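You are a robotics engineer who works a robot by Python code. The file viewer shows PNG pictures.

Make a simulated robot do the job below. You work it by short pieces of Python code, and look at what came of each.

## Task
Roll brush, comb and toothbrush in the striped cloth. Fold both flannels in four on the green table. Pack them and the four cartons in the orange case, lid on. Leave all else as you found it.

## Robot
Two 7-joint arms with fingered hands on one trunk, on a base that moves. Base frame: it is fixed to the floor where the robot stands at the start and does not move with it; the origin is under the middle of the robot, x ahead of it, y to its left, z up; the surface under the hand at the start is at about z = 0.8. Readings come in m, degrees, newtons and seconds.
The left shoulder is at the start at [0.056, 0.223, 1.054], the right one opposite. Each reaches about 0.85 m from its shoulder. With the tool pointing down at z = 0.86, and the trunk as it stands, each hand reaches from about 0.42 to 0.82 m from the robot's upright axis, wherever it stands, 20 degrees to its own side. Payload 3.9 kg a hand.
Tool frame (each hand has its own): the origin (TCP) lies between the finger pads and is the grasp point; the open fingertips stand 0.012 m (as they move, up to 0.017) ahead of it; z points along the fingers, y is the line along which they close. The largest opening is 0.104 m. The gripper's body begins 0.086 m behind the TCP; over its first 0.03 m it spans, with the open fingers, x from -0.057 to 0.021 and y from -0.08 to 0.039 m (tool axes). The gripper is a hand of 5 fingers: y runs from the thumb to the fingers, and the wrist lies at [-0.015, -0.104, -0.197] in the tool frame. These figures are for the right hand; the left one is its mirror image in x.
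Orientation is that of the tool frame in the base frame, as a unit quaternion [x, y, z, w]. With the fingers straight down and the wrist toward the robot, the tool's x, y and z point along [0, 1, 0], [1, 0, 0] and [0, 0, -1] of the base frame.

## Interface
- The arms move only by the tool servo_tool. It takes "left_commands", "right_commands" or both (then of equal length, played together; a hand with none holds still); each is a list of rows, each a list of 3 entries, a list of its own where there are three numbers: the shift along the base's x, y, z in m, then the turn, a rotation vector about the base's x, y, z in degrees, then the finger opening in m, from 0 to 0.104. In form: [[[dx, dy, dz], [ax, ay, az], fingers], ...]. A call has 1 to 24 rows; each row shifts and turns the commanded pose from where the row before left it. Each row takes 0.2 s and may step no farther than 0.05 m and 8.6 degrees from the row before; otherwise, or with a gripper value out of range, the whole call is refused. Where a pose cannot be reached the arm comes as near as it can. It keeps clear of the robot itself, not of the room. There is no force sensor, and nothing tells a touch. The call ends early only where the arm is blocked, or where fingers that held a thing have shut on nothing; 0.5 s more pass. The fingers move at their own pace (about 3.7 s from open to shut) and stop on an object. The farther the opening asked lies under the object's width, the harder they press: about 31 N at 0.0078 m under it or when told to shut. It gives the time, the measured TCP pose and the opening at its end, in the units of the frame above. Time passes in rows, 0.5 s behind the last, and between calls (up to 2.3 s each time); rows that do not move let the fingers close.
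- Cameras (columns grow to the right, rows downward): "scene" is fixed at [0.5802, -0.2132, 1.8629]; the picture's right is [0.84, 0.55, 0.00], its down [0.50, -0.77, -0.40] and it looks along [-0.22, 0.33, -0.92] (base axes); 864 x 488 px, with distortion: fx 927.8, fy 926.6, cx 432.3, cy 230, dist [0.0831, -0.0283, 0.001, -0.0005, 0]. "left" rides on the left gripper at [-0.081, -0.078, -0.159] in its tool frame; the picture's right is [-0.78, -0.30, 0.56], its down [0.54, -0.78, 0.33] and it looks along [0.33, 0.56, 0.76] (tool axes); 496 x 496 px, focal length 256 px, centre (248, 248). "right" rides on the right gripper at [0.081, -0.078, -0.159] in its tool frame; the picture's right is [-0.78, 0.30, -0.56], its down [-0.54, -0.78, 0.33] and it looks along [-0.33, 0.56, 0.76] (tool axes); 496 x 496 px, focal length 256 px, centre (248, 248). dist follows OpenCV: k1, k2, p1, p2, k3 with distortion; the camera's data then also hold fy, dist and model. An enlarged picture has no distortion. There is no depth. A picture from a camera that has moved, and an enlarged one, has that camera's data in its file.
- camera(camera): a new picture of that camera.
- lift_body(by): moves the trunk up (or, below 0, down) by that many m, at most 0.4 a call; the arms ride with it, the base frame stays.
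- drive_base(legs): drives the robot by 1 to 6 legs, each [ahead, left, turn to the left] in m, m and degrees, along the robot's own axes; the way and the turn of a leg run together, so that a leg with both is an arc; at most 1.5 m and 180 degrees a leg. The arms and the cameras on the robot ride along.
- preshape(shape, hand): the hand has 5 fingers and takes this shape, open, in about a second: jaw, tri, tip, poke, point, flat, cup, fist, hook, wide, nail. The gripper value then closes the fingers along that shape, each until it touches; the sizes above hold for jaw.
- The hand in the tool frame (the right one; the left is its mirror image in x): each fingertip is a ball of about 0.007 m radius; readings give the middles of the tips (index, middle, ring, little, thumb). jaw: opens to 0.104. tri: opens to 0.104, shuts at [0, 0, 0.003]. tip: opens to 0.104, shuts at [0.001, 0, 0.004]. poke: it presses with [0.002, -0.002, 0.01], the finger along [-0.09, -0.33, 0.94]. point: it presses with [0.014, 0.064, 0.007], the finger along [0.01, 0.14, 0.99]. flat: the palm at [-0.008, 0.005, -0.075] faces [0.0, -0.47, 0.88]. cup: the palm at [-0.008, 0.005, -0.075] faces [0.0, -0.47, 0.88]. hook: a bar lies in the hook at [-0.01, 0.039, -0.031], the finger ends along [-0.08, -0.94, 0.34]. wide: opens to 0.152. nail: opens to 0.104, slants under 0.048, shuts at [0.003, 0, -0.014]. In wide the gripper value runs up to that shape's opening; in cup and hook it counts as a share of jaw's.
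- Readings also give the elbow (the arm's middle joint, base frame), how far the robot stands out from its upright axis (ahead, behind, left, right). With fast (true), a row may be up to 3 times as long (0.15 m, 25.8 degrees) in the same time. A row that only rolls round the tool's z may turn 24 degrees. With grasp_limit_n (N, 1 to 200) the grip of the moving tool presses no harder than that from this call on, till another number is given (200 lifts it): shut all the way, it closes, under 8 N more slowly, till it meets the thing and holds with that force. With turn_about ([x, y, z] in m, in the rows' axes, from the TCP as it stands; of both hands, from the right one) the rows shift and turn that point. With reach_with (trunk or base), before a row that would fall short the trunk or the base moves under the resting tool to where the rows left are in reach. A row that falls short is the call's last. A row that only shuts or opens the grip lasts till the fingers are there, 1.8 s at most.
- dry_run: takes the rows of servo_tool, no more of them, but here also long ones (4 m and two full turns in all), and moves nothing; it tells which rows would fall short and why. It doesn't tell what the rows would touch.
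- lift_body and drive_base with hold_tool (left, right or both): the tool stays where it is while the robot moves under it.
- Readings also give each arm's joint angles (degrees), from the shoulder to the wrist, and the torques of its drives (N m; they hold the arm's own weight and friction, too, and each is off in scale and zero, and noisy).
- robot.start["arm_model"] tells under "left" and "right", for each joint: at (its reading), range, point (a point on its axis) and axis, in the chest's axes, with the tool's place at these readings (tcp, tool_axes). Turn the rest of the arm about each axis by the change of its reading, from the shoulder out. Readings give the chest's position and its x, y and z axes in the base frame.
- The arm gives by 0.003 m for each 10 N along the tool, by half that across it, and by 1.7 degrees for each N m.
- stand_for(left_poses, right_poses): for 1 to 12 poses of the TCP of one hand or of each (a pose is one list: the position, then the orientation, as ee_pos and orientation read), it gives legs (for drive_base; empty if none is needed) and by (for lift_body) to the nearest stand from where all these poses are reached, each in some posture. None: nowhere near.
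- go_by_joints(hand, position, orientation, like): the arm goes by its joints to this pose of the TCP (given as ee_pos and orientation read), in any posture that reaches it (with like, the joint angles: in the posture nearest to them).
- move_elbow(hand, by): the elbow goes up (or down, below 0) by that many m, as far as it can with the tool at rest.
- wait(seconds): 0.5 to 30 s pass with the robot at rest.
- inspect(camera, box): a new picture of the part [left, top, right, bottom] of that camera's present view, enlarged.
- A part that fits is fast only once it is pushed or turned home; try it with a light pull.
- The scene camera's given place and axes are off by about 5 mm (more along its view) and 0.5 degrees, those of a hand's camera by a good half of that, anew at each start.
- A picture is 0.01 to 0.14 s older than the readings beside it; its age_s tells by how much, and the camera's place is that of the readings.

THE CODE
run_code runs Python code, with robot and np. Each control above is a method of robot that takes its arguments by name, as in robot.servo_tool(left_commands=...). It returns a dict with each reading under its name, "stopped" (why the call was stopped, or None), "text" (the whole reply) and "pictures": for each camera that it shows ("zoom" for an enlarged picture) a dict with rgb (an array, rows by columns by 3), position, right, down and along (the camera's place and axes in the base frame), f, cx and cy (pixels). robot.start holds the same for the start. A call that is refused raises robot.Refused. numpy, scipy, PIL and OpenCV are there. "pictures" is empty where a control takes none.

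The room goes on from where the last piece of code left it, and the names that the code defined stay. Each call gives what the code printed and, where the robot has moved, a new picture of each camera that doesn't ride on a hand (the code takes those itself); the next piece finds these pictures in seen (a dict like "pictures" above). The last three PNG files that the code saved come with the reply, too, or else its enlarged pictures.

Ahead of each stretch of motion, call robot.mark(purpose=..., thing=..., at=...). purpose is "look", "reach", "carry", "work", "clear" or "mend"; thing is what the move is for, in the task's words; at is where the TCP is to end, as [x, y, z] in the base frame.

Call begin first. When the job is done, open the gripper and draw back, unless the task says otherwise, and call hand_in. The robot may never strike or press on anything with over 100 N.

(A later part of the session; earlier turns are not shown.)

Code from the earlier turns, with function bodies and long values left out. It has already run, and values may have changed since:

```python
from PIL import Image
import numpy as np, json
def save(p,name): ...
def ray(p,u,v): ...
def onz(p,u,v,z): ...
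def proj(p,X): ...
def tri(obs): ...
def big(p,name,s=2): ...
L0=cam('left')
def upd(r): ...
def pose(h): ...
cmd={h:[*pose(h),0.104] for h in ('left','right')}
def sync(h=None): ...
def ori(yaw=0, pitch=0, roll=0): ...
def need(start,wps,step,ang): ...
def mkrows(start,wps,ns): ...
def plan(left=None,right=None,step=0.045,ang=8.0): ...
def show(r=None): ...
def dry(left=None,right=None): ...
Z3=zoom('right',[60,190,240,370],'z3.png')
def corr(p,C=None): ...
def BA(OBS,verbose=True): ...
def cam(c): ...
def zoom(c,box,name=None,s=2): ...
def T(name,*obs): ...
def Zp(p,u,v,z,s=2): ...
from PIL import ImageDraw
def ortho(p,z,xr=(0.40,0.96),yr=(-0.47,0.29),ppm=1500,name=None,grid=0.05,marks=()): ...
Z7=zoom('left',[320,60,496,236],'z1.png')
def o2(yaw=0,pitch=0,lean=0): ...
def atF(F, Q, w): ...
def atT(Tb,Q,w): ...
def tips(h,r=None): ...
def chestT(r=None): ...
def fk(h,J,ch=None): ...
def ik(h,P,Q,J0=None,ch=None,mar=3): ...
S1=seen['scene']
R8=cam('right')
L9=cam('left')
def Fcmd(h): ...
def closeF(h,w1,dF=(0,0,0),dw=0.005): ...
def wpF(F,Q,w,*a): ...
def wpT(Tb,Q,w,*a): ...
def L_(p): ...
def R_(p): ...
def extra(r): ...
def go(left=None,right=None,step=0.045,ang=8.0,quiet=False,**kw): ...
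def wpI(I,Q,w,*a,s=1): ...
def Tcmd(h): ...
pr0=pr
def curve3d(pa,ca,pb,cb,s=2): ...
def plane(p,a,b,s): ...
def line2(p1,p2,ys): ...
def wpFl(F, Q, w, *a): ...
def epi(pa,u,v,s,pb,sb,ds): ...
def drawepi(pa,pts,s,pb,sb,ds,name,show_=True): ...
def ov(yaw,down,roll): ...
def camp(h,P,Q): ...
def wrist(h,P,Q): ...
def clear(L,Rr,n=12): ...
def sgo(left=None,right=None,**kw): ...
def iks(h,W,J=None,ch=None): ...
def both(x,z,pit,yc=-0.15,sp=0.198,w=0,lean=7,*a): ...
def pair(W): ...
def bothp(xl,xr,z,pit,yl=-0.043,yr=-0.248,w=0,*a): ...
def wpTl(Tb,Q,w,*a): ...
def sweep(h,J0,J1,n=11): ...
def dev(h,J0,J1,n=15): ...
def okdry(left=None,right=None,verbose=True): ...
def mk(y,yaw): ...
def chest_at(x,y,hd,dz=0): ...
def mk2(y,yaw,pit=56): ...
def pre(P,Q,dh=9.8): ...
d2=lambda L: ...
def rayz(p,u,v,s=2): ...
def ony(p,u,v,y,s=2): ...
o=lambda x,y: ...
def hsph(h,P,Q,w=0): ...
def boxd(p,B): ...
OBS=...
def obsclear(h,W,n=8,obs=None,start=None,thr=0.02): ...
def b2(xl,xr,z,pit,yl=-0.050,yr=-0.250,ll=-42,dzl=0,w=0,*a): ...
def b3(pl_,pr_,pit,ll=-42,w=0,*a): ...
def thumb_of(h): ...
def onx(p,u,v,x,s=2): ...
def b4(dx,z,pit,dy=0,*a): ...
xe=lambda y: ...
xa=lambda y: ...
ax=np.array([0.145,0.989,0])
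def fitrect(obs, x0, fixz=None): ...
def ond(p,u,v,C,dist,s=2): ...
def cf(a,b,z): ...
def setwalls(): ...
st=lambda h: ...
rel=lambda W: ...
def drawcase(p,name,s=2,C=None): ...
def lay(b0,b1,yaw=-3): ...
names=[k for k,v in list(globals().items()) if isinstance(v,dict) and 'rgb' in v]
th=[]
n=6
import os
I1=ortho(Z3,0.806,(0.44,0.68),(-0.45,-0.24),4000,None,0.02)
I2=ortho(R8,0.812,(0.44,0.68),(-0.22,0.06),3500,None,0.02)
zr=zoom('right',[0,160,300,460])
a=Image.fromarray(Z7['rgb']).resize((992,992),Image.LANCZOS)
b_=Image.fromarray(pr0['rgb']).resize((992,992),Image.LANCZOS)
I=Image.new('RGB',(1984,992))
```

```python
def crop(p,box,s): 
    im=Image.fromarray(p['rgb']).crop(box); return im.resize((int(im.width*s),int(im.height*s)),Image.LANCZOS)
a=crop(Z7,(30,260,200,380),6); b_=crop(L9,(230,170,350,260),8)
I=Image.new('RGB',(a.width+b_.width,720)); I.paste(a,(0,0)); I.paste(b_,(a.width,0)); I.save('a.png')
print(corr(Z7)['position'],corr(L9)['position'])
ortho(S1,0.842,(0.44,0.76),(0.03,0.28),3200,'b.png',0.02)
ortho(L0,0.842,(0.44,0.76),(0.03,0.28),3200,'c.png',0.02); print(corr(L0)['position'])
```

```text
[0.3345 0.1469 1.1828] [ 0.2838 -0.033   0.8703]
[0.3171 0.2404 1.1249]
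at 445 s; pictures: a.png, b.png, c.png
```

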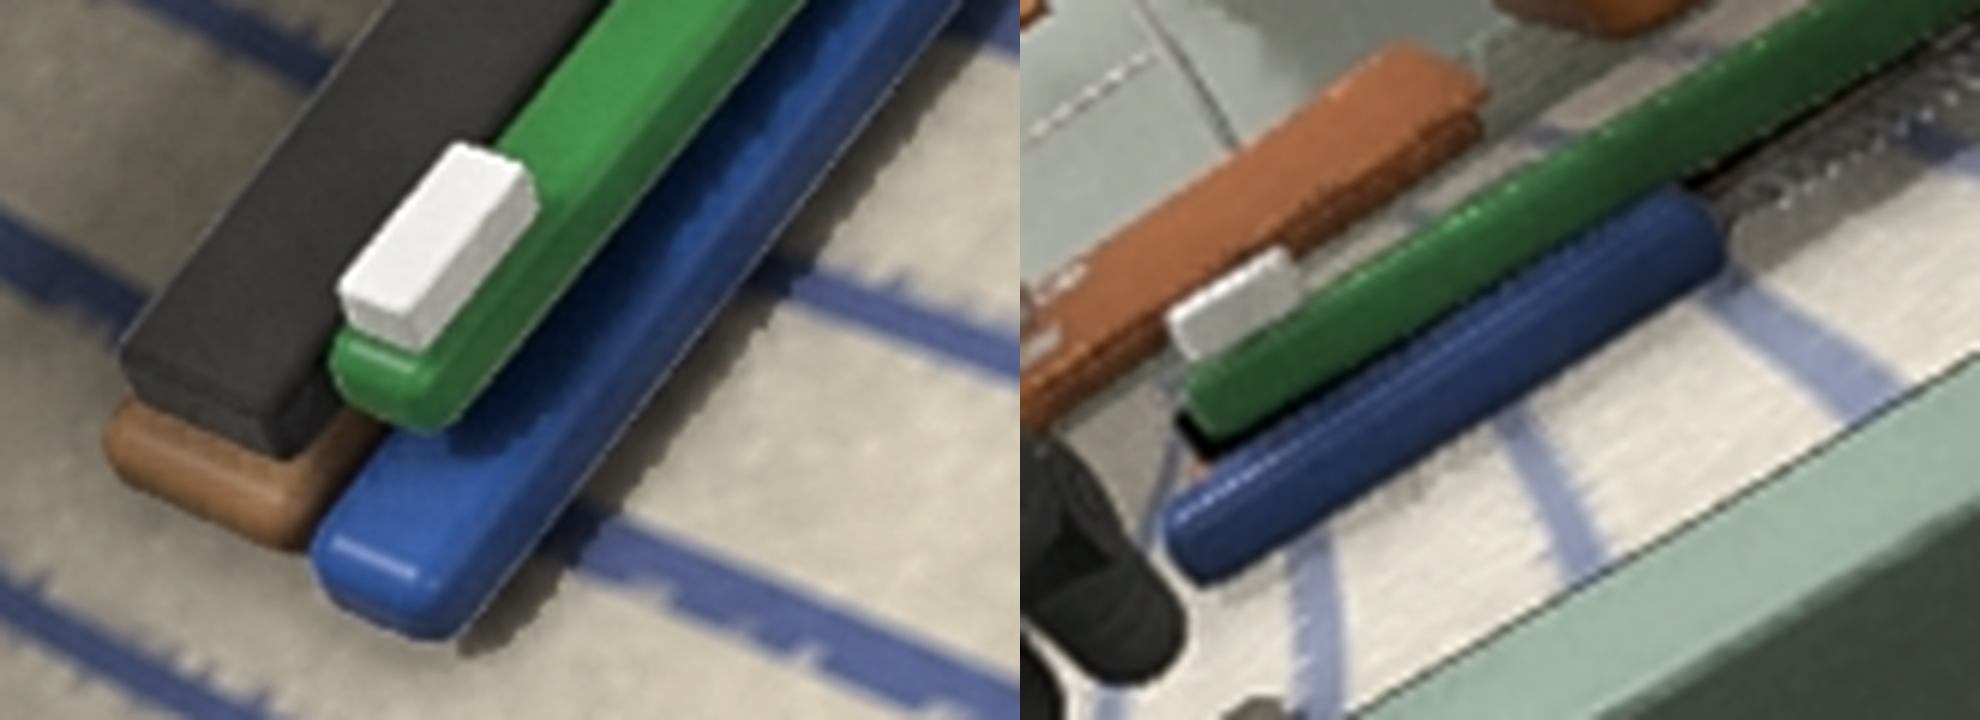

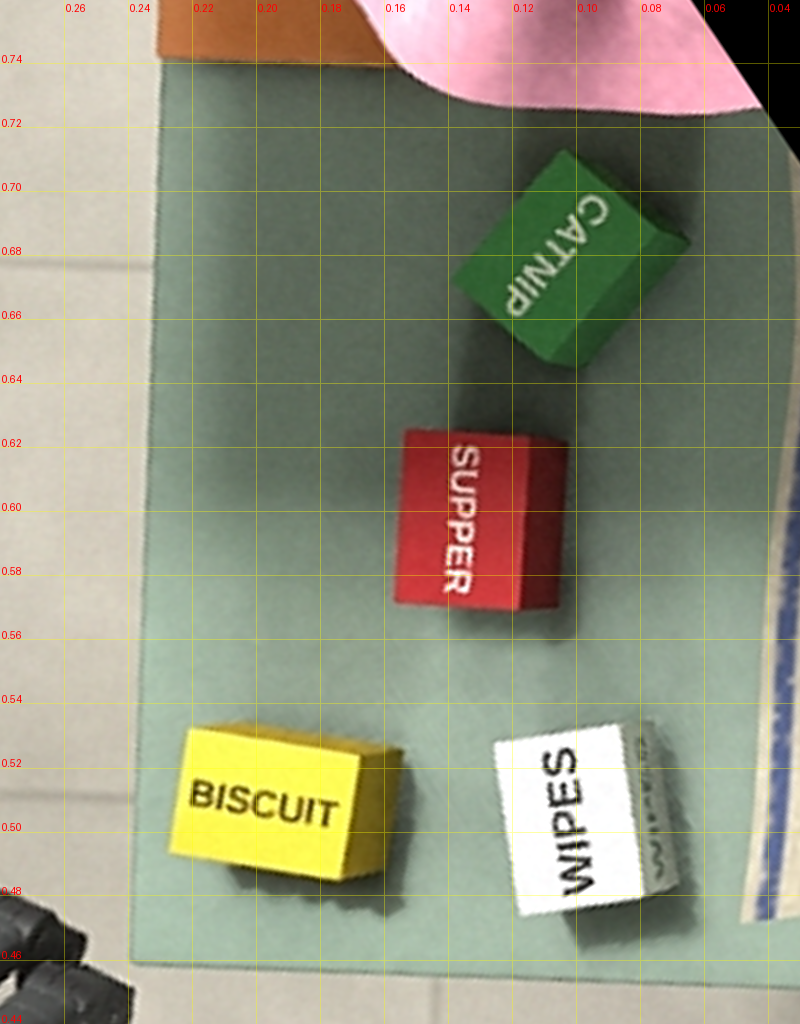

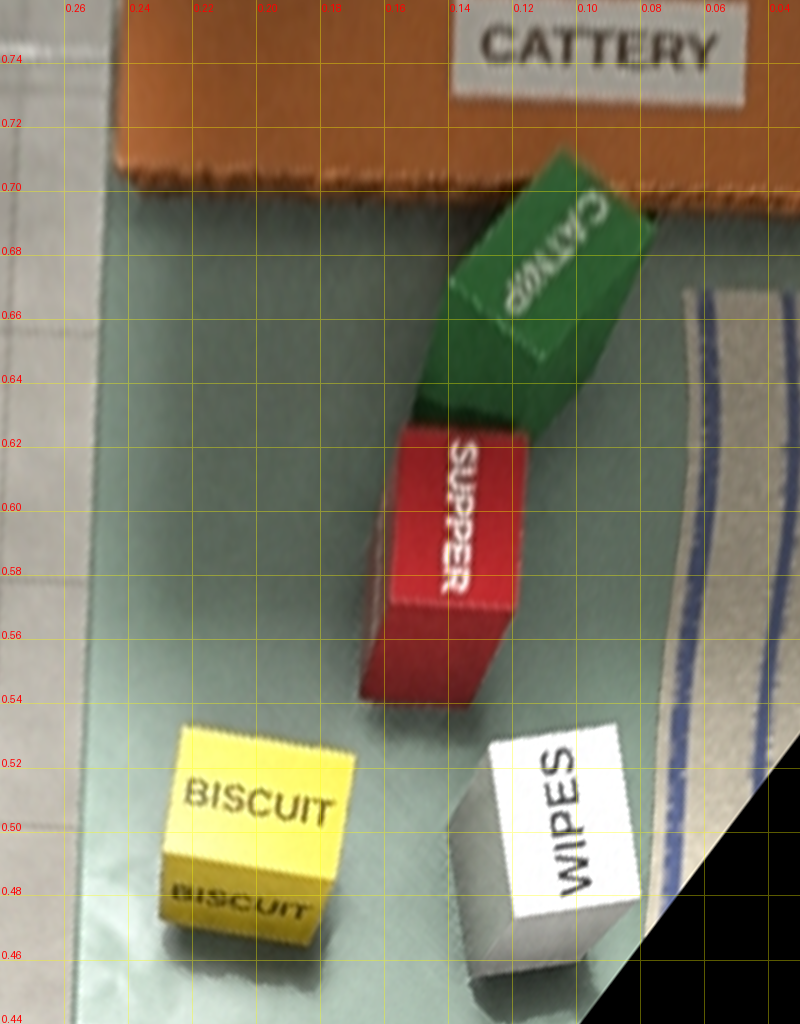

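```python
CART={'BISCUIT':((0.509,0.198),81),'WIPES':((0.504,0.103),8),'SUPPER':((0.5975,0.136),-3),'CATNIP':((0.680,0.107),-40.5)}
for k,(c,a) in CART.items(): OBS[k]=((c[0],c[1],0.8208),(0.0275,0.0195,0.0213),a)
QR=o2(-4,0.7,0)
WR=[(cmd['right'][0]+[0.003,0.01,-0.004],o2(-2,1,0),0.076),((0.655,-0.287,0.845),QR,0.074),((0.655,-0.286,0.8112),QR,0.074,0.012)]
WL=[((0.77,-0.11,0.94),o2(-30,18,0),0.06),((0.71,-0.04,0.925),o2(-62,26,0),0.06),((0.70,-0.02,0.91),o2(-68,30,0),0.06)]
obsclear('right',WR); obsclear('left',WL,thr=0.04); clear(WL,WR); iks('left',WL); iks('right',WR)
robot.mark(purpose='reach',thing='striped cloth roll',at=[0.655,-0.286,0.811])
sgo(WL,WR,grasp_limit_n=10)
zr=zoom('right',[60,160,360,460],'a.png')
pl=cam('left'); big(pl,'b.png'); print(tips('right'))
```

```text
right {'table': (0.0012, 't_t', np.float64(3.0)), 'nearwall': (0.0048, 'idx', np.float64(2.0))}
left {'nearwall': (0.0274, 't_t', np.float64(0.71)), 'leftwall': (0.025, 't_t', np.float64(0.71))}
least gap (np.float64(0.065), 'cam', 'cam', 0.36) largest TCP distance 0.287
left [ 0.77 -0.11  0.94] [ 81.  19. -87.  93.  35. -53.  59.] 0.0 0.0 elb [0.53 0.27 1.1 ] wr [ 0.64 -0.02  1.1 ]
left [ 0.71  -0.04   0.925] [ 73.  41. -83. 101.  80. -24.  -6.] 0.0 0.0 elb [0.47 0.38 1.08] wr [0.64 0.13 1.06]
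left [ 0.7  -0.02  0.91] [ 61.  43. -71.  99. 101. -28. -37.] 0.0 0.0 elb [0.44 0.39 1.04] wr [0.64 0.16 1.03]
right [ 0.651 -0.335  0.866] [ 40.  64. -47. 121.  39. -70.  53.] 0.0 0.0 elb [ 0.32 -0.56  1.04] wr [ 0.54 -0.35  1.06]
right [ 0.655 -0.287  0.845] [ 41.  54. -51. 120.  31. -77.  59.] 0.0 0.0 elb [ 0.35 -0.53  1.01] wr [ 0.55 -0.29  1.04]
right [ 0.655 -0.286  0.811] [ 38.  53. -53. 117.  27. -73.  60.] 0.0 0.0 elb [ 0.35 -0.52  1.  ] wr [ 0.55 -0.29  1.01]
left [ 0.699  -0.0204  0.9111] err mm [-1.  -0.4  1.1] deg [-0.3  0.   0.2] w 0.0597 J [107.4, 33.4, -137.1, 99.2, 68.9, 19.0, 24.3] elb [0.499, 0.349, 1.221]
right [ 0.6546 -0.2859  0.8125] err mm [-0.4  0.1  1.3] deg [0.  0.1 0.2] w 0.0756 J [36.7, 53.7, -51.8, 117.5, 27.0, -73.0, 59.1] elb [0.345, -0.52, 0.999]
t 448.8 base [0.1994, -0.0405, -0.4] chest [0.1828, -0.0416, 1.165]
[[ 0.6992 -0.2833  0.8089]
 [ 0.6973 -0.2999  0.809 ]
 [ 0.6979 -0.3158  0.813 ]
 [ 0.6975 -0.3305  0.8277]
 [ 0.6095 -0.2829  0.8089]]
at 449 s; pictures: scene, a.png, b.png
```

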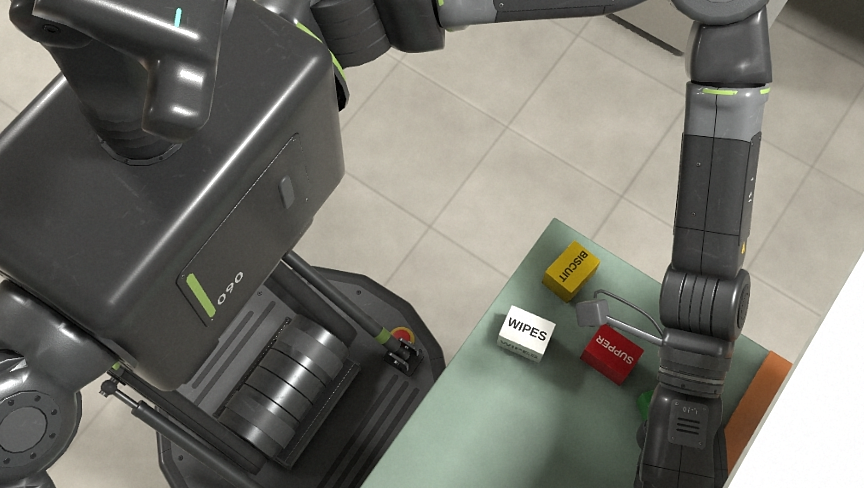

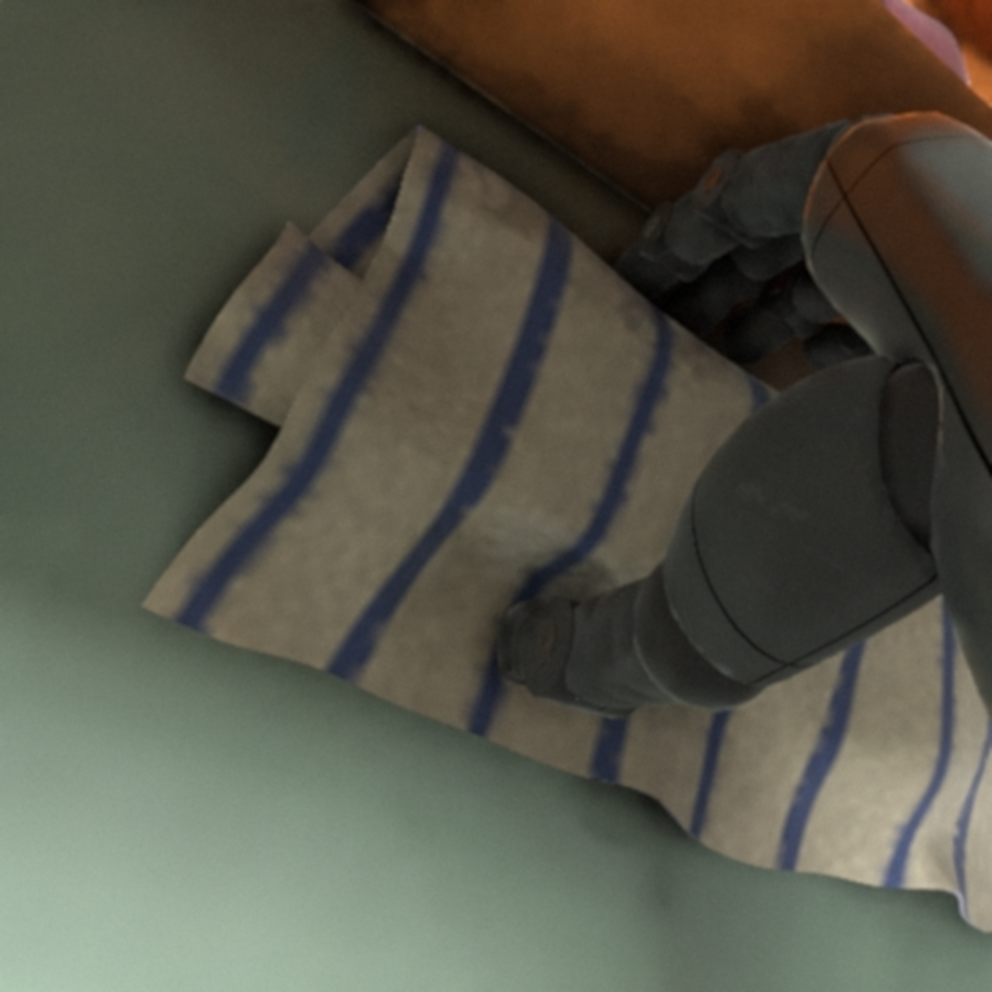

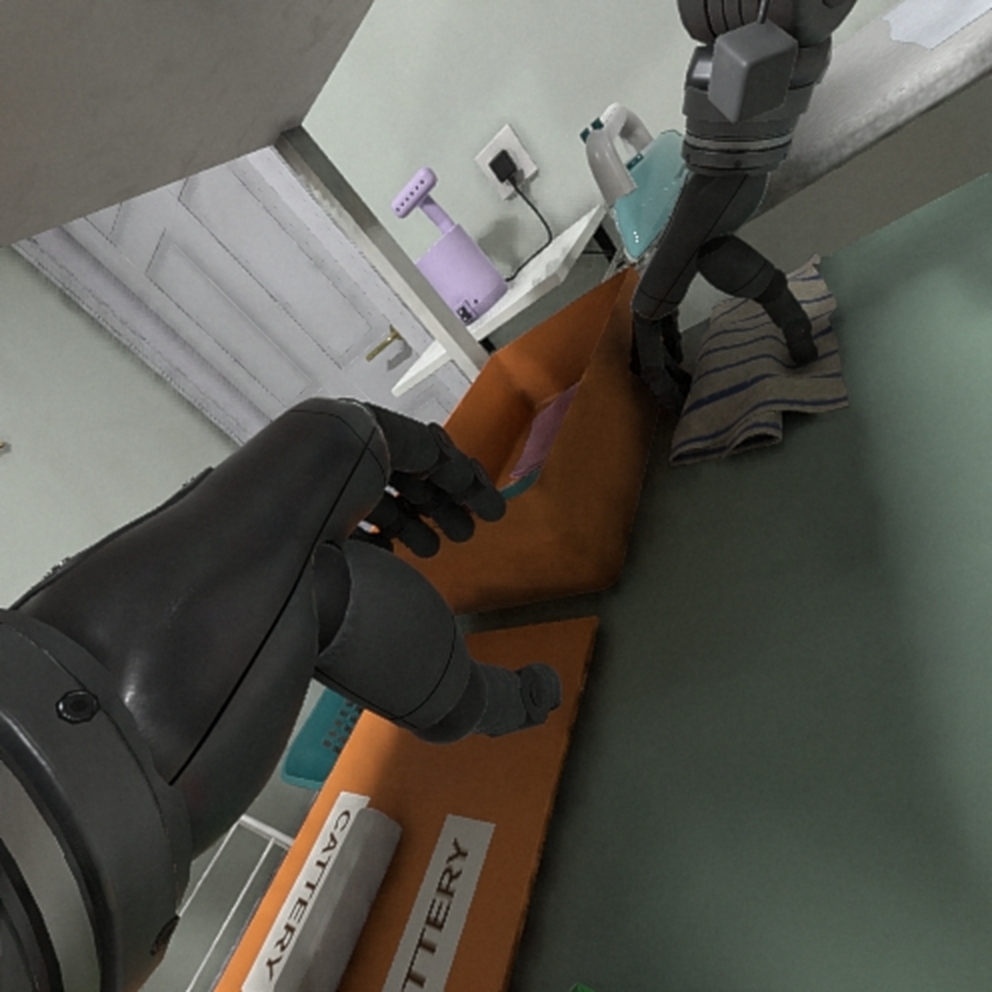

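```python
go(None,[((0.656,-0.286,0.8102),QR,0.05,0.045,5),((0.656,-0.286,0.8102),QR,0.02,0.045,6)],grasp_limit_n=10)
zr=zoom('right',[60,160,360,460],'a.png')
zl=zoom('left',[305,115,435,245],'b.png'); print(tips('right'))
```

```text
left [ 0.6987 -0.0202  0.9112] err mm [-1.3 -0.2  1.2] deg [-0.3  0.   0.2] w 0.0597 J [107.4, 33.4, -137.1, 99.2, 68.9, 19.0, 24.3] elb [0.499, 0.349, 1.221]
right [ 0.6552 -0.2856  0.8128] err mm [-0.8  0.4  2.6] deg [0.  0.1 0.2] w 0.0502 J [36.7, 53.5, -51.8, 117.4, 26.9, -73.0, 59.1] elb [0.345, -0.519, 0.999]
t 451.6 base [0.1994, -0.0405, -0.4] chest [0.1824, -0.0416, 1.165]
[[ 0.6872 -0.2818  0.8098]
 [ 0.6853 -0.3     0.8087]
 [ 0.6846 -0.3142  0.8139]
 [ 0.6802 -0.3299  0.8257]
 [ 0.6213 -0.283   0.8093]]
at 453 s; pictures: scene, a.png, b.png
```

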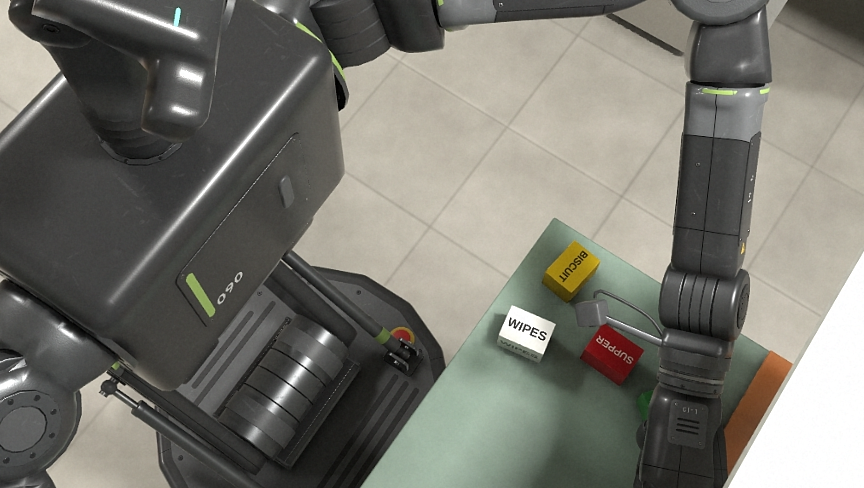

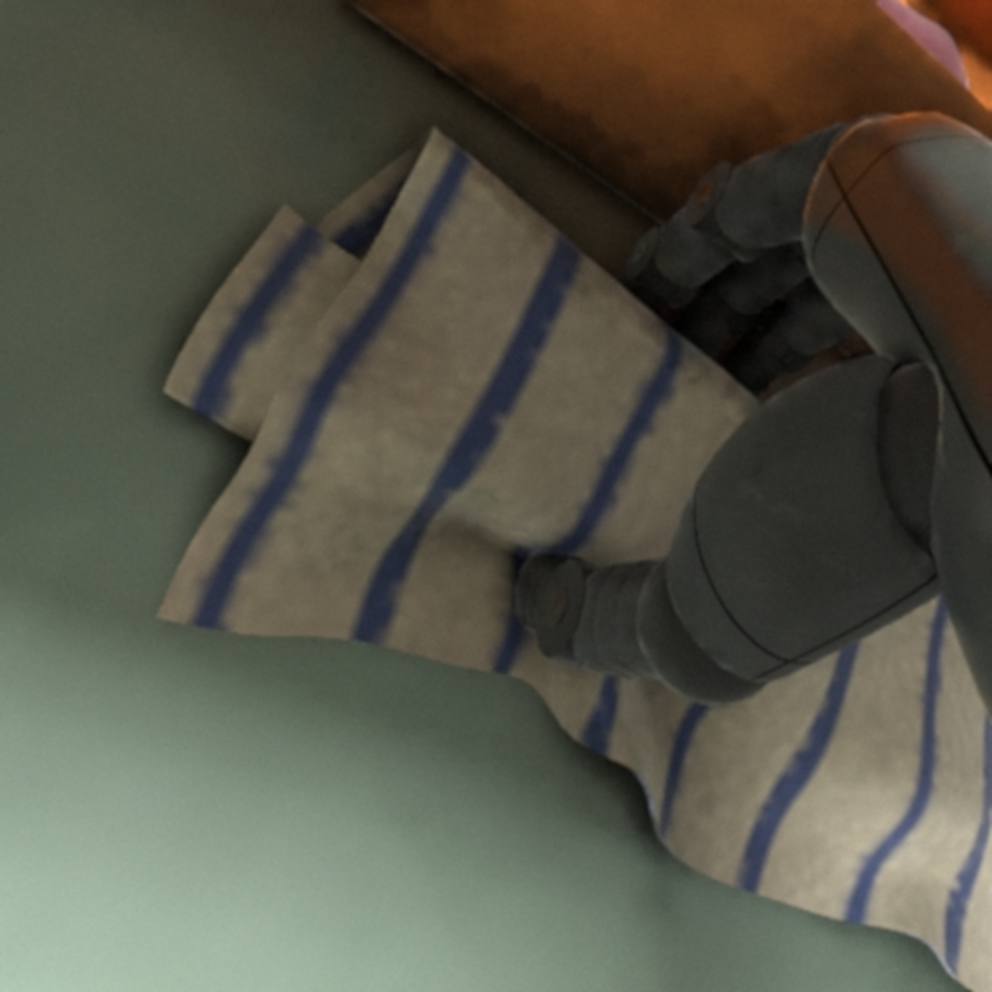

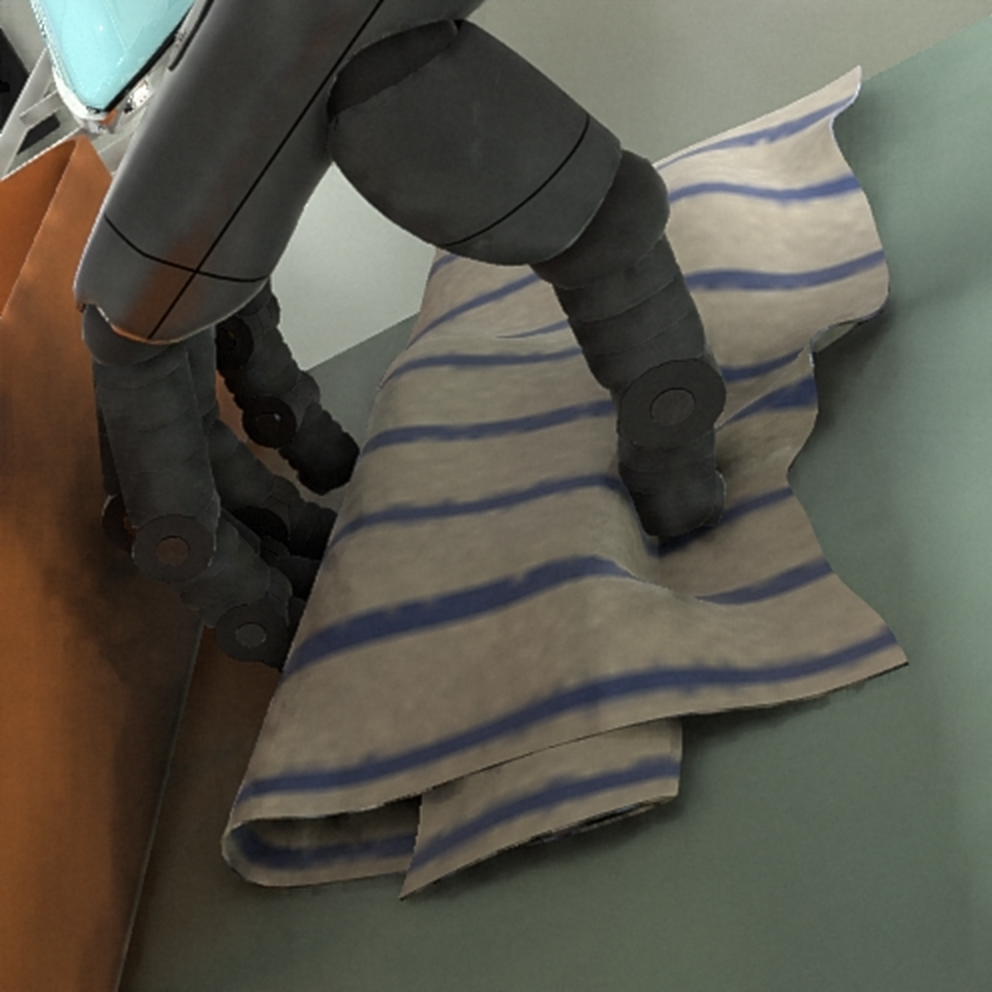

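```python
robot.mark(purpose='carry',thing='striped cloth roll',at=[0.85,-0.24,0.825])
go(None,[((0.656,-0.286,0.833),QR,0.02,0.006)],grasp_limit_n=10)
zr=zoom('right',[60,160,360,460],'a.png')
zl=zoom('left',[305,115,435,245],'b.png'); print(tips('right'))
```

```text
STOPPED: stopped in row 4 (right hand): the held thing left the tool; the commanded pose is now the measured one
left [ 0.699  -0.0204  0.9112] err mm [-1.  -0.4  1.2] deg [-0.3  0.   0.2] w 0.0597 J [107.7, 33.5, -137.1, 99.5, 69.0, 18.8, 24.4] elb [0.499, 0.35, 1.221]
right [ 0.655  -0.2868  0.8334] err mm [-1.  -0.8  0.4] deg [ 0.  -0.1  0.2] w 0.0203 J [39.5, 54.9, -51.7, 119.5, 29.7, -75.3, 59.2] elb [0.35, -0.524, 1.009]
t 455.7 base [0.1994, -0.0405, -0.4] chest [0.1833, -0.0417, 1.1637]
Traceback (most recent call last):
  File "code222", line 2, in <module>
    go(None,[((0.656,-0.286,0.833),QR,0.02,0.006)],grasp_limit_n=10)
    ~~^^^^^^^^^^^^^^^^^^^^^^^^^^^^^^^^^^^^^^^^^^^^^^^^^^^^^^^^^^^^^^
  File "code54", line 18, in go
    raise RuntimeError('move ended off its aim')
RuntimeError: move ended off its aim
at 456 s; pictures: scene
```

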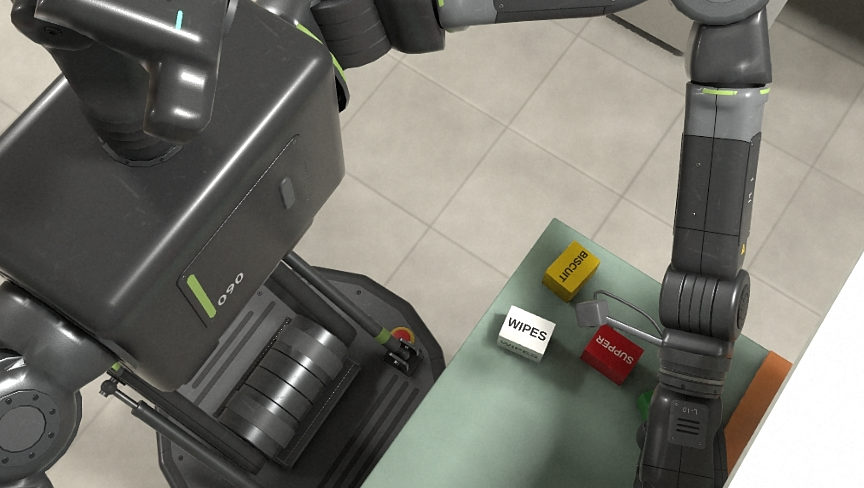

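```python
zr=zoom('right',[60,160,360,460],'a.png')
zl=zoom('left',[305,115,435,245],'b.png'); print(tips('right'))
```

```text
[[ 0.6723 -0.2821  0.831 ]
 [ 0.6703 -0.2994  0.8295]
 [ 0.6716 -0.3158  0.8337]
 [ 0.6708 -0.3311  0.8454]
 [ 0.6379 -0.2859  0.8295]]
at 456 s; pictures: a.png, b.png
```

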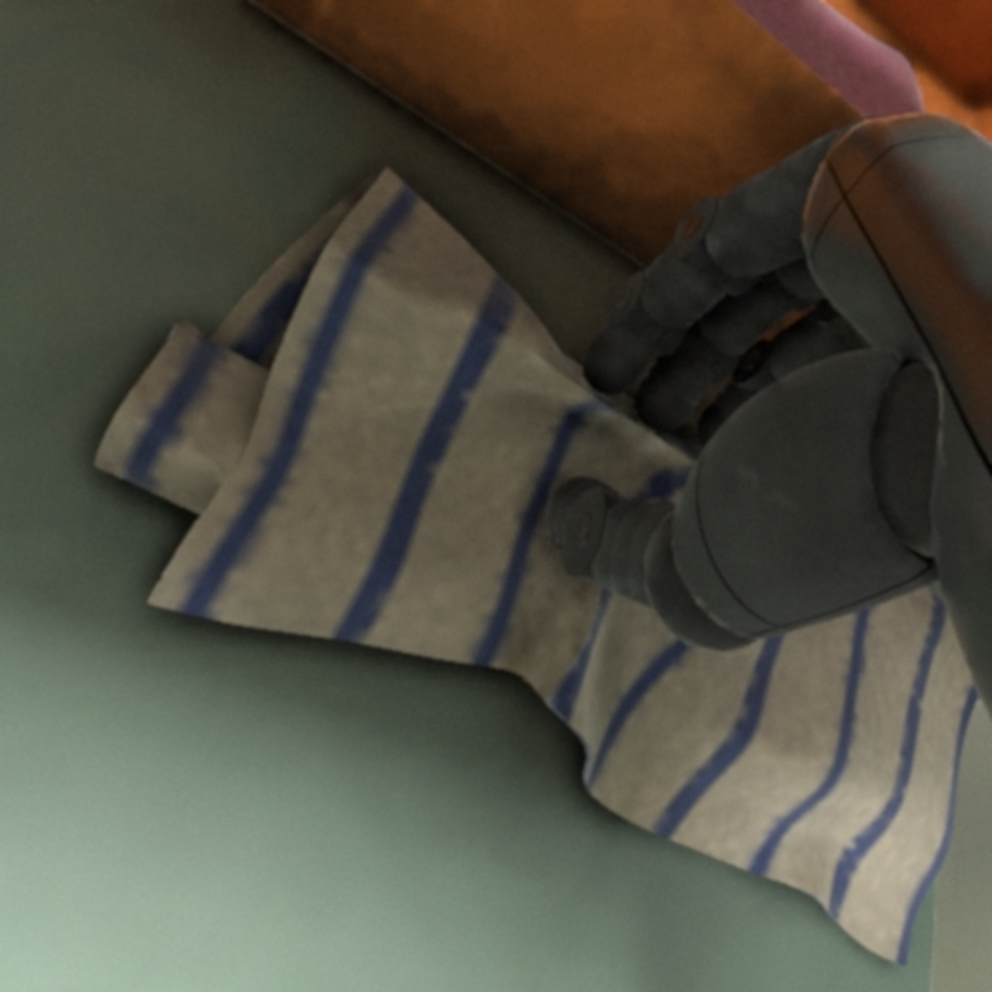

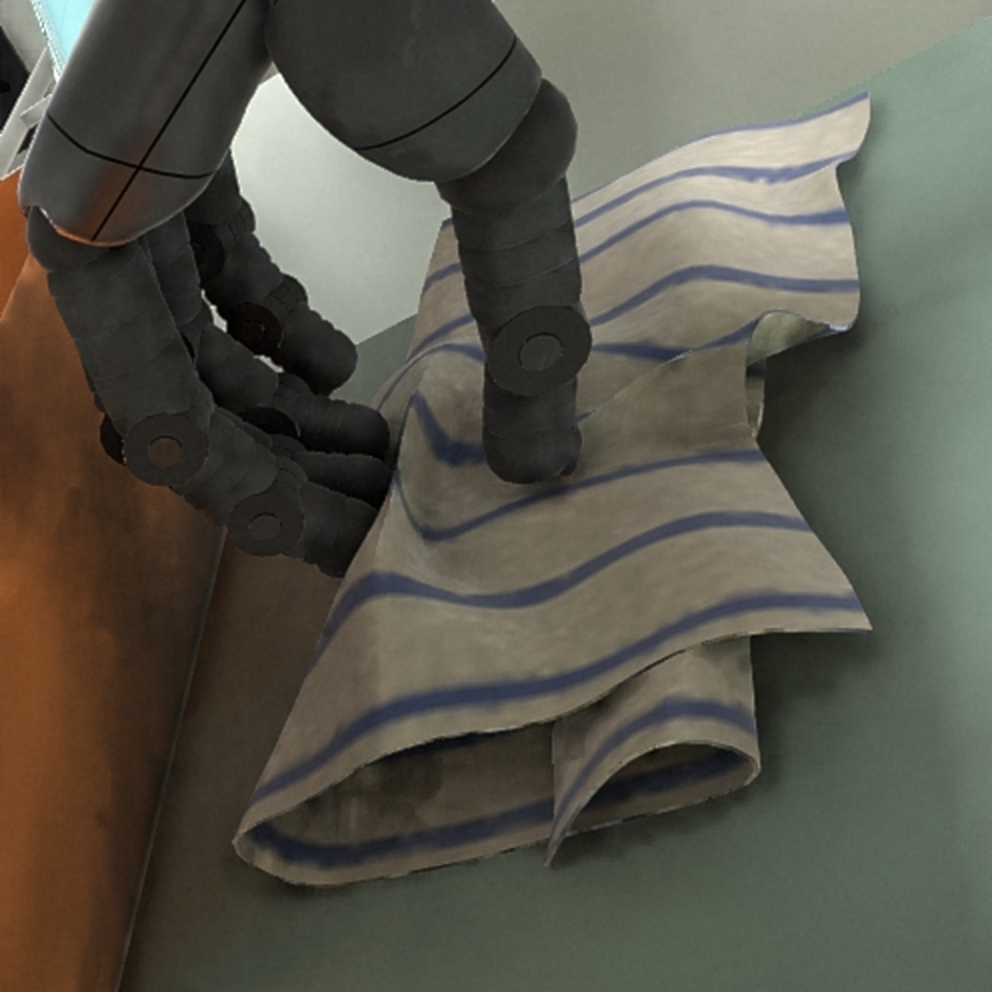

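```python
T('free edge stripe3',(zr,485,662,2),(zl,765,457,2)); T('free edge stripe2',(zr,348,642,2),(zl,808,527,2)); T('free corner',(zr,150,603,2),(zl,872,630,2))
T('inner fold left',(zr,97,465,2),(zl,760,765,2)); T('inner flap end',(zr,178,323,2),(zl,549,866,2)); T('far fold left',(zr,388,168,2),(zl,235,845,2))
T('ridge s3',(zr,595,405,2),(zl,392,475,2)); T('free edge s5',(zr,590,787,2),(zl,762,318,2))
ortho(zr,0.81,(0.56,0.74),(-0.48,-0.18),4500,'a.png',0.02)
```

```text
free edge stripe3 [ 0.6068 -0.2852  0.8095] [[-0.0, -0.1], [0.1, 0.0]]
free edge stripe2 [ 0.6021 -0.2551  0.8103] [[0.6, -1.7], [2.2, -0.7]]
free corner [ 0.5971 -0.2186  0.8105] [[0.6, -1.3], [1.7, -0.5]]
inner fold left [ 0.6158 -0.1991  0.8073] [[0.4, -0.7], [1.1, -0.2]]
inner flap end [ 0.6488 -0.1978  0.8028] [[0.9, -1.5], [2.4, -0.2]]
far fold left [ 0.7006 -0.2194  0.8151] [[0.1, -0.2], [0.3, 0.1]]
ridge s3 [ 0.6584 -0.2774  0.8418] [[1.3, -2.6], [3.6, -0.2]]
free edge s5 [ 0.5951 -0.3089  0.8237] [[2.4, -14.5], [15.6, -8.0]]
at 456 s; pictures: a.png
```

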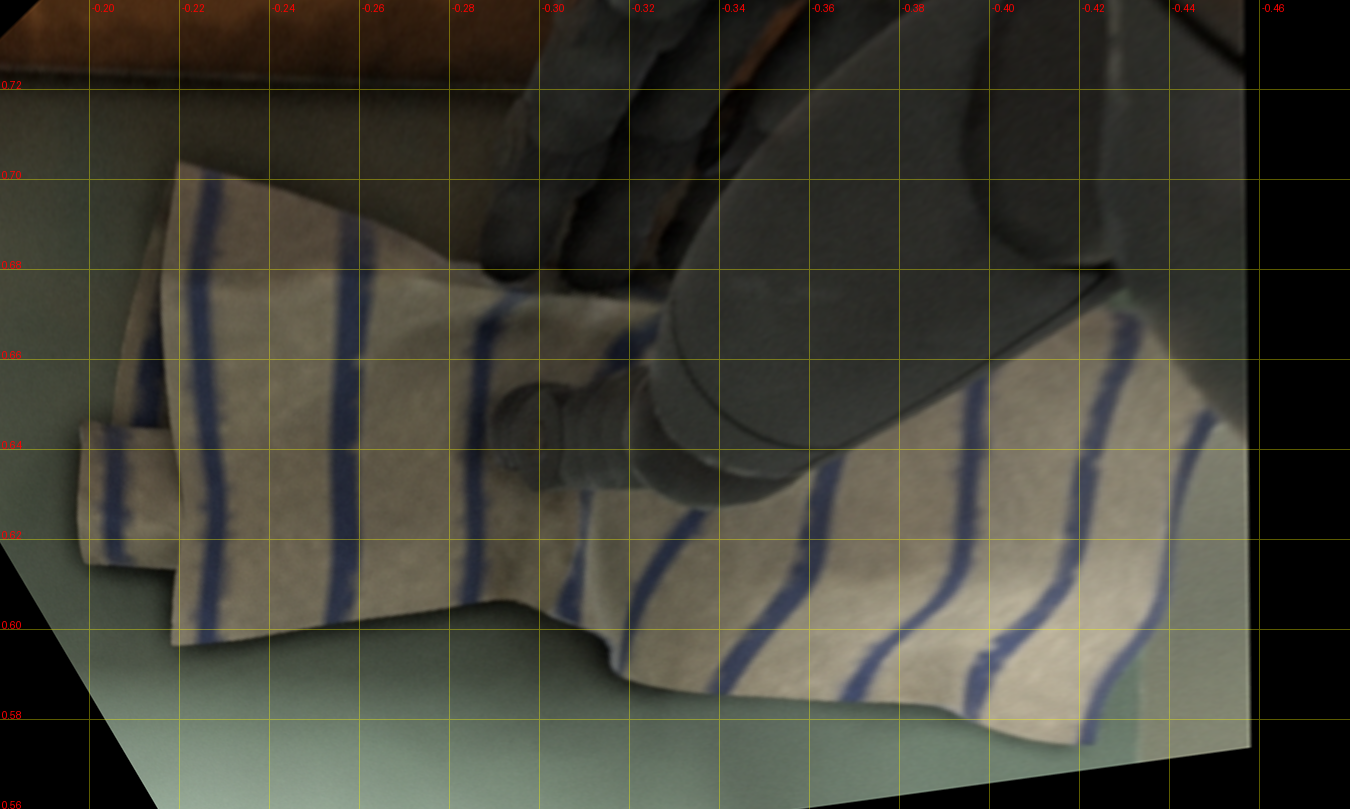

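```python
import matplotlib; matplotlib.use('Agg'); import matplotlib.pyplot as plt
import io, contextlib
def c3(*a):
    with contextlib.redirect_stdout(io.StringIO()): return curve3d(*a)
def dens(P,n=4):
    P=np.array(P,float); return np.concatenate([np.linspace(P[i],P[i+1],n,endpoint=False) for i in range(len(P)-1)]+[P[-1:]])
S={1:([(197,612),(230,550),(262,497),(295,435),(318,365),(340,300),(372,245),(408,192)],[(866,606),(800,602),(740,607),(690,628),(630,660),(560,683),(480,692),(400,712),(330,752),(252,795)]),
   2:([(348,640),(385,570),(415,500),(435,440),(458,380),(485,325),(505,282)],[(808,527),(750,519),(700,526),(640,552),(580,588),(510,602),(440,592),(385,582),(345,610),(322,650)]),
   3:([(485,662),(505,600),(525,535),(545,470),(565,428),(595,405)],[(765,457),(700,457),(620,472),(550,497),(480,523),(435,535),(408,515),(392,475)]),
   7:([(758,875),(775,835),(810,808),(838,775),(848,700),(858,640),(862,610)],[(848,215),(790,218),(740,212),(700,204),(650,216),(582,246)]),
   6:([(662,835),(690,790),(730,752),(752,710),(765,660),(772,638)],[(860,285),(800,287),(740,277),(700,270),(660,282),(590,320)])}
fig,ax=plt.subplots(figsize=(12,6))
for k,(a,b) in S.items():
    X=c3(zr,dens(a,2),zl,b); ax.plot(X[:,0],X[:,2],'.-',label='stripe %d y=%.3f'%(k,X[:,1].mean()))
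ax.set_aspect('equal'); ax.grid(); ax.legend(); ax.axhline(0.7995,c='k'); plt.savefig('a.png',dpi=100)
```

```text
Traceback (most recent call last):
  File "code225", line 1, in <module>
    import matplotlib; matplotlib.use('Agg'); import matplotlib.pyplot as plt
    ^^^^^^^^^^^^^^^^^
ModuleNotFoundError: No module named 'matplotlib'
at 456 s; pictures: none, as the robot has not moved
```

```python
import io, contextlib
def c3(*a):
    with contextlib.redirect_stdout(io.StringIO()): return curve3d(*a)
def dens(P,n=4):
    P=np.array(P,float); return np.concatenate([np.linspace(P[i],P[i+1],n,endpoint=False) for i in range(len(P)-1)]+[P[-1:]])
def plotxz(curves,xr=(0.57,0.72),zr_=(0.795,0.85),name='a.png',ppm=9000):
    I=Image.new('RGB',(int((xr[1]-xr[0])*ppm),int((zr_[1]-zr_[0])*ppm)),'white'); d=ImageDraw.Draw(I); f=lambda x,z:((x-xr[0])*ppm,(zr_[1]-z)*ppm)
    for x in np.arange(xr[0],xr[1],0.01): d.line([f(x,zr_[0]),f(x,zr_[1])],fill=(220,220,220)); d.text(f(x,zr_[1]),'%.2f'%x,fill='black')
    for z in np.arange(0.80,zr_[1],0.01): d.line([f(xr[0],z),f(xr[1],z)],fill=(220,220,220)); d.text(f(xr[0],z),'%.2f'%z,fill='black')
    for (k,X),c in zip(curves.items(),['red','green','blue','orange','purple','black','cyan']):
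        d.line([f(p[0],p[2]) for p in X],fill=c,width=2); d.text(f(X[-1][0],X[-1][2]),'%s y=%.3f'%(k,X[:,1].mean()),fill=c)
    I.save(name)
S={1:([(197,612),(230,550),(262,497),(295,435),(318,365),(340,300),(372,245),(408,192)],[(866,606),(800,602),(740,607),(690,628),(630,660),(560,683),(480,692),(400,712),(330,752),(252,795)]),
   2:([(348,640),(385,570),(415,500),(435,440),(458,380),(485,325),(505,282)],[(808,527),(750,519),(700,526),(640,552),(580,588),(510,602),(440,592),(385,582),(345,610),(322,650)]),
   3:([(485,662),(505,600),(525,535),(545,470),(565,428),(595,405)],[(765,457),(700,457),(620,472),(550,497),(480,523),(435,535),(408,515),(392,475)]),
   7:([(758,875),(775,835),(810,808),(838,775),(848,700),(858,640),(862,610)],[(848,215),(790,218),(740,212),(700,204),(650,216),(582,246)]),
   6:([(662,835),(690,790),(730,752),(752,710),(765,660),(772,638)],[(860,285),(800,287),(740,277),(700,270),(660,282),(590,320)])}
plotxz({k:c3(zr,dens(a,2),zl,b) for k,(a,b) in S.items()})
```

```text
at 456 s; pictures: a.png
```

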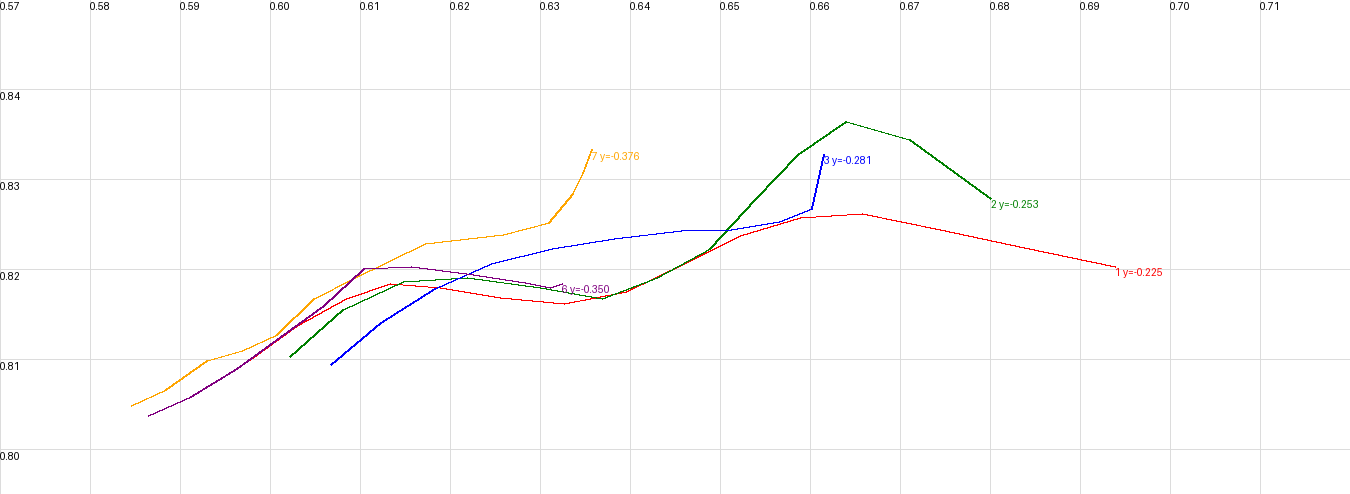

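```python
cmd['right'][2]=0.02
Qp=o2(-4,28,0)
W=[((0.652,-0.288,0.848),o2(-4,5,0),0.04,0.045,3),wpT((0.596,-0.333,0.835),Qp,0.066),wpT((0.5945,-0.337,0.8078),Qp,0.066,0.012),wpT((0.570,-0.345,0.8078),Qp,0.066,0.007)]
obsclear('right',W); iks('right',W)
robot.mark(purpose='mend',thing='striped cloth roll',at=[float(v) for v in W[-1][0]])
sgo(None,W,grasp_limit_n=10)
zr=zoom('right',[20,130,340,450],'a.png')
zl=zoom('left',[305,115,455,265],'b.png'); print(tips('right'))
```

```text
right {'table': (0.0008, 't_t', np.float64(3.0)), 'nearwall': (0.0185, 'idx', np.float64(0.14))}
right [ 0.652 -0.288  0.848] [ 38.  56. -51. 123.  26. -75.  62.] 0.0 0.0 elb [ 0.34 -0.53  1.01] wr [ 0.53 -0.29  1.04]
right [ 0.63  -0.335  0.856] [ 19.  71. -51. 131. -13. -58.  87.] 0.0 0.0 elb [ 0.26 -0.57  1.05] wr [ 0.44 -0.34  0.98]
right [ 0.628 -0.339  0.829] [ 16.  70. -52. 128. -19. -56.  90.] 0.0 0.0 elb [ 0.26 -0.57  1.04] wr [ 0.44 -0.34  0.95]
right [ 0.604 -0.347  0.829] [ 13.  74. -52. 131. -23. -56.  96.] 0.0 0.0 elb [ 0.25 -0.58  1.06] wr [ 0.42 -0.35  0.95]
left [ 0.6985 -0.0204  0.9114] err mm [-1.5 -0.4  1.4] deg [-0.3  0.   0.2] w 0.0597 J [107.7, 33.5, -137.1, 99.4, 68.9, 18.9, 24.4] elb [0.499, 0.35, 1.221]
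right [ 0.6041 -0.3465  0.8308] err mm [0.3 0.9 1.6] deg [ 0.2 -0.2 -0. ] w 0.064 J [8.3, 73.5, -47.3, 131.2, -22.3, -55.4, 94.2] elb [0.243, -0.574, 1.057]
t 459.0 base [0.1994, -0.0405, -0.4] chest [0.1823, -0.0418, 1.1638]
[[ 0.6415 -0.3434  0.847 ]
 [ 0.6406 -0.3596  0.8467]
 [ 0.6377 -0.3765  0.8487]
 [ 0.6336 -0.3921  0.8623]
 [ 0.5698 -0.3439  0.81  ]]
at 459 s; pictures: scene, a.png, b.png
```

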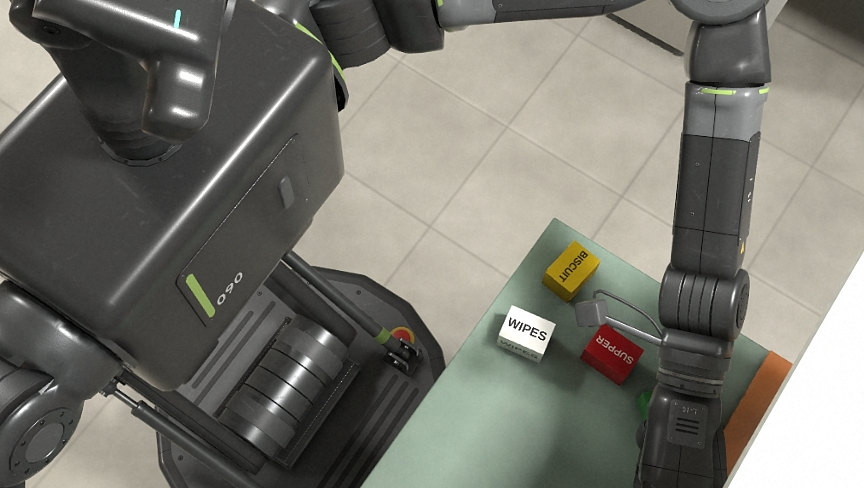

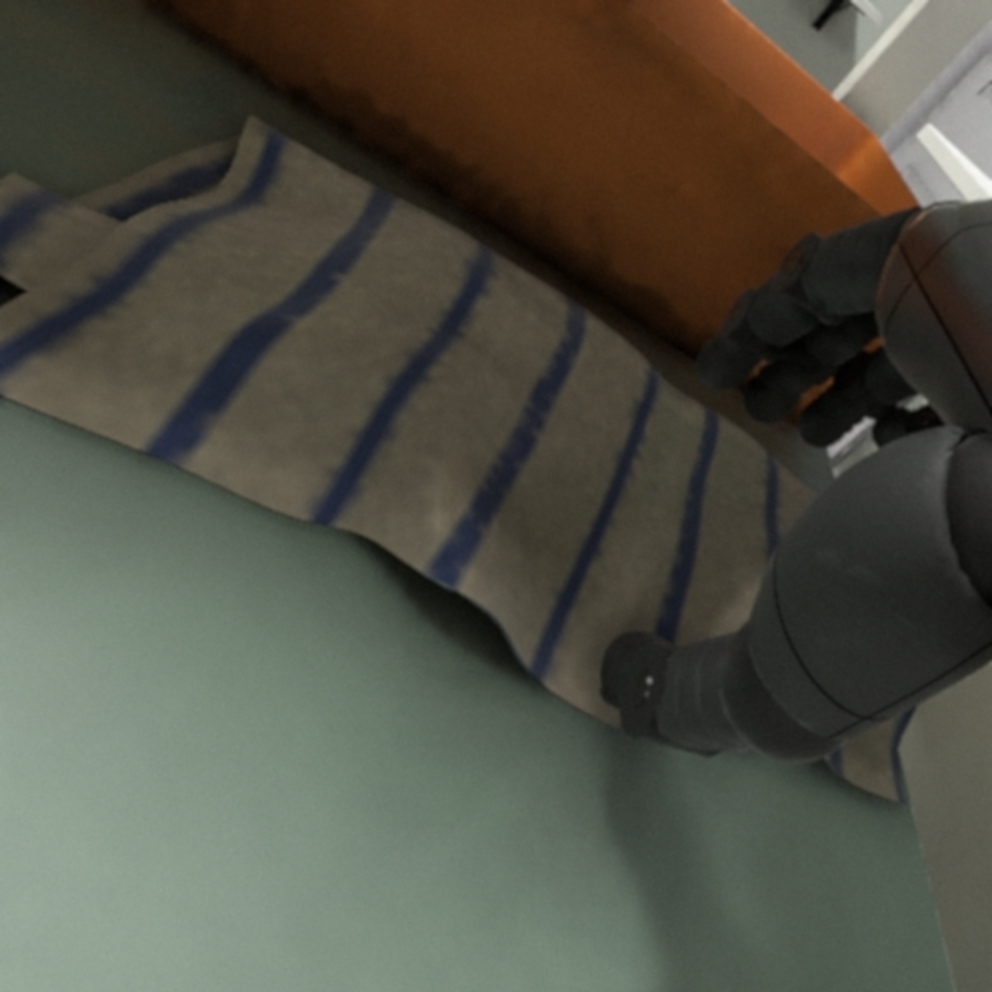

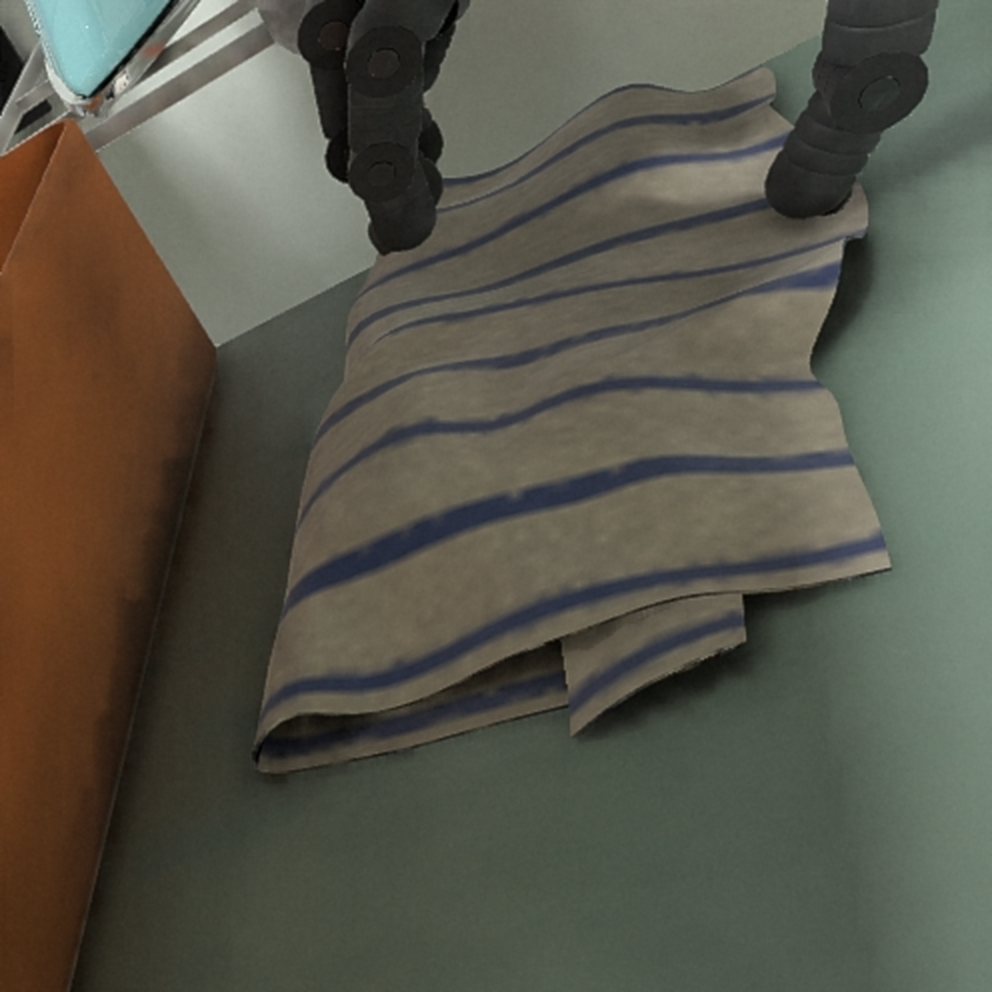

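```python
show()
```

```text
left [ 0.6985 -0.0204  0.9114] err mm [-1.5 -0.4  1.4] deg [-0.3  0.   0.2] w 0.0597 J [107.7, 33.5, -137.1, 99.4, 68.9, 18.9, 24.4] elb [0.499, 0.35, 1.221]
right [ 0.6041 -0.3465  0.8308] err mm [0.3 0.9 1.6] deg [ 0.2 -0.2 -0. ] w 0.064 J [8.3, 73.5, -47.3, 131.2, -22.3, -55.4, 94.2] elb [0.243, -0.574, 1.057]
t 459.0 base [0.1994, -0.0405, -0.4] chest [0.1823, -0.0418, 1.1638]
at 459 s; pictures: none, as the robot has not moved
```

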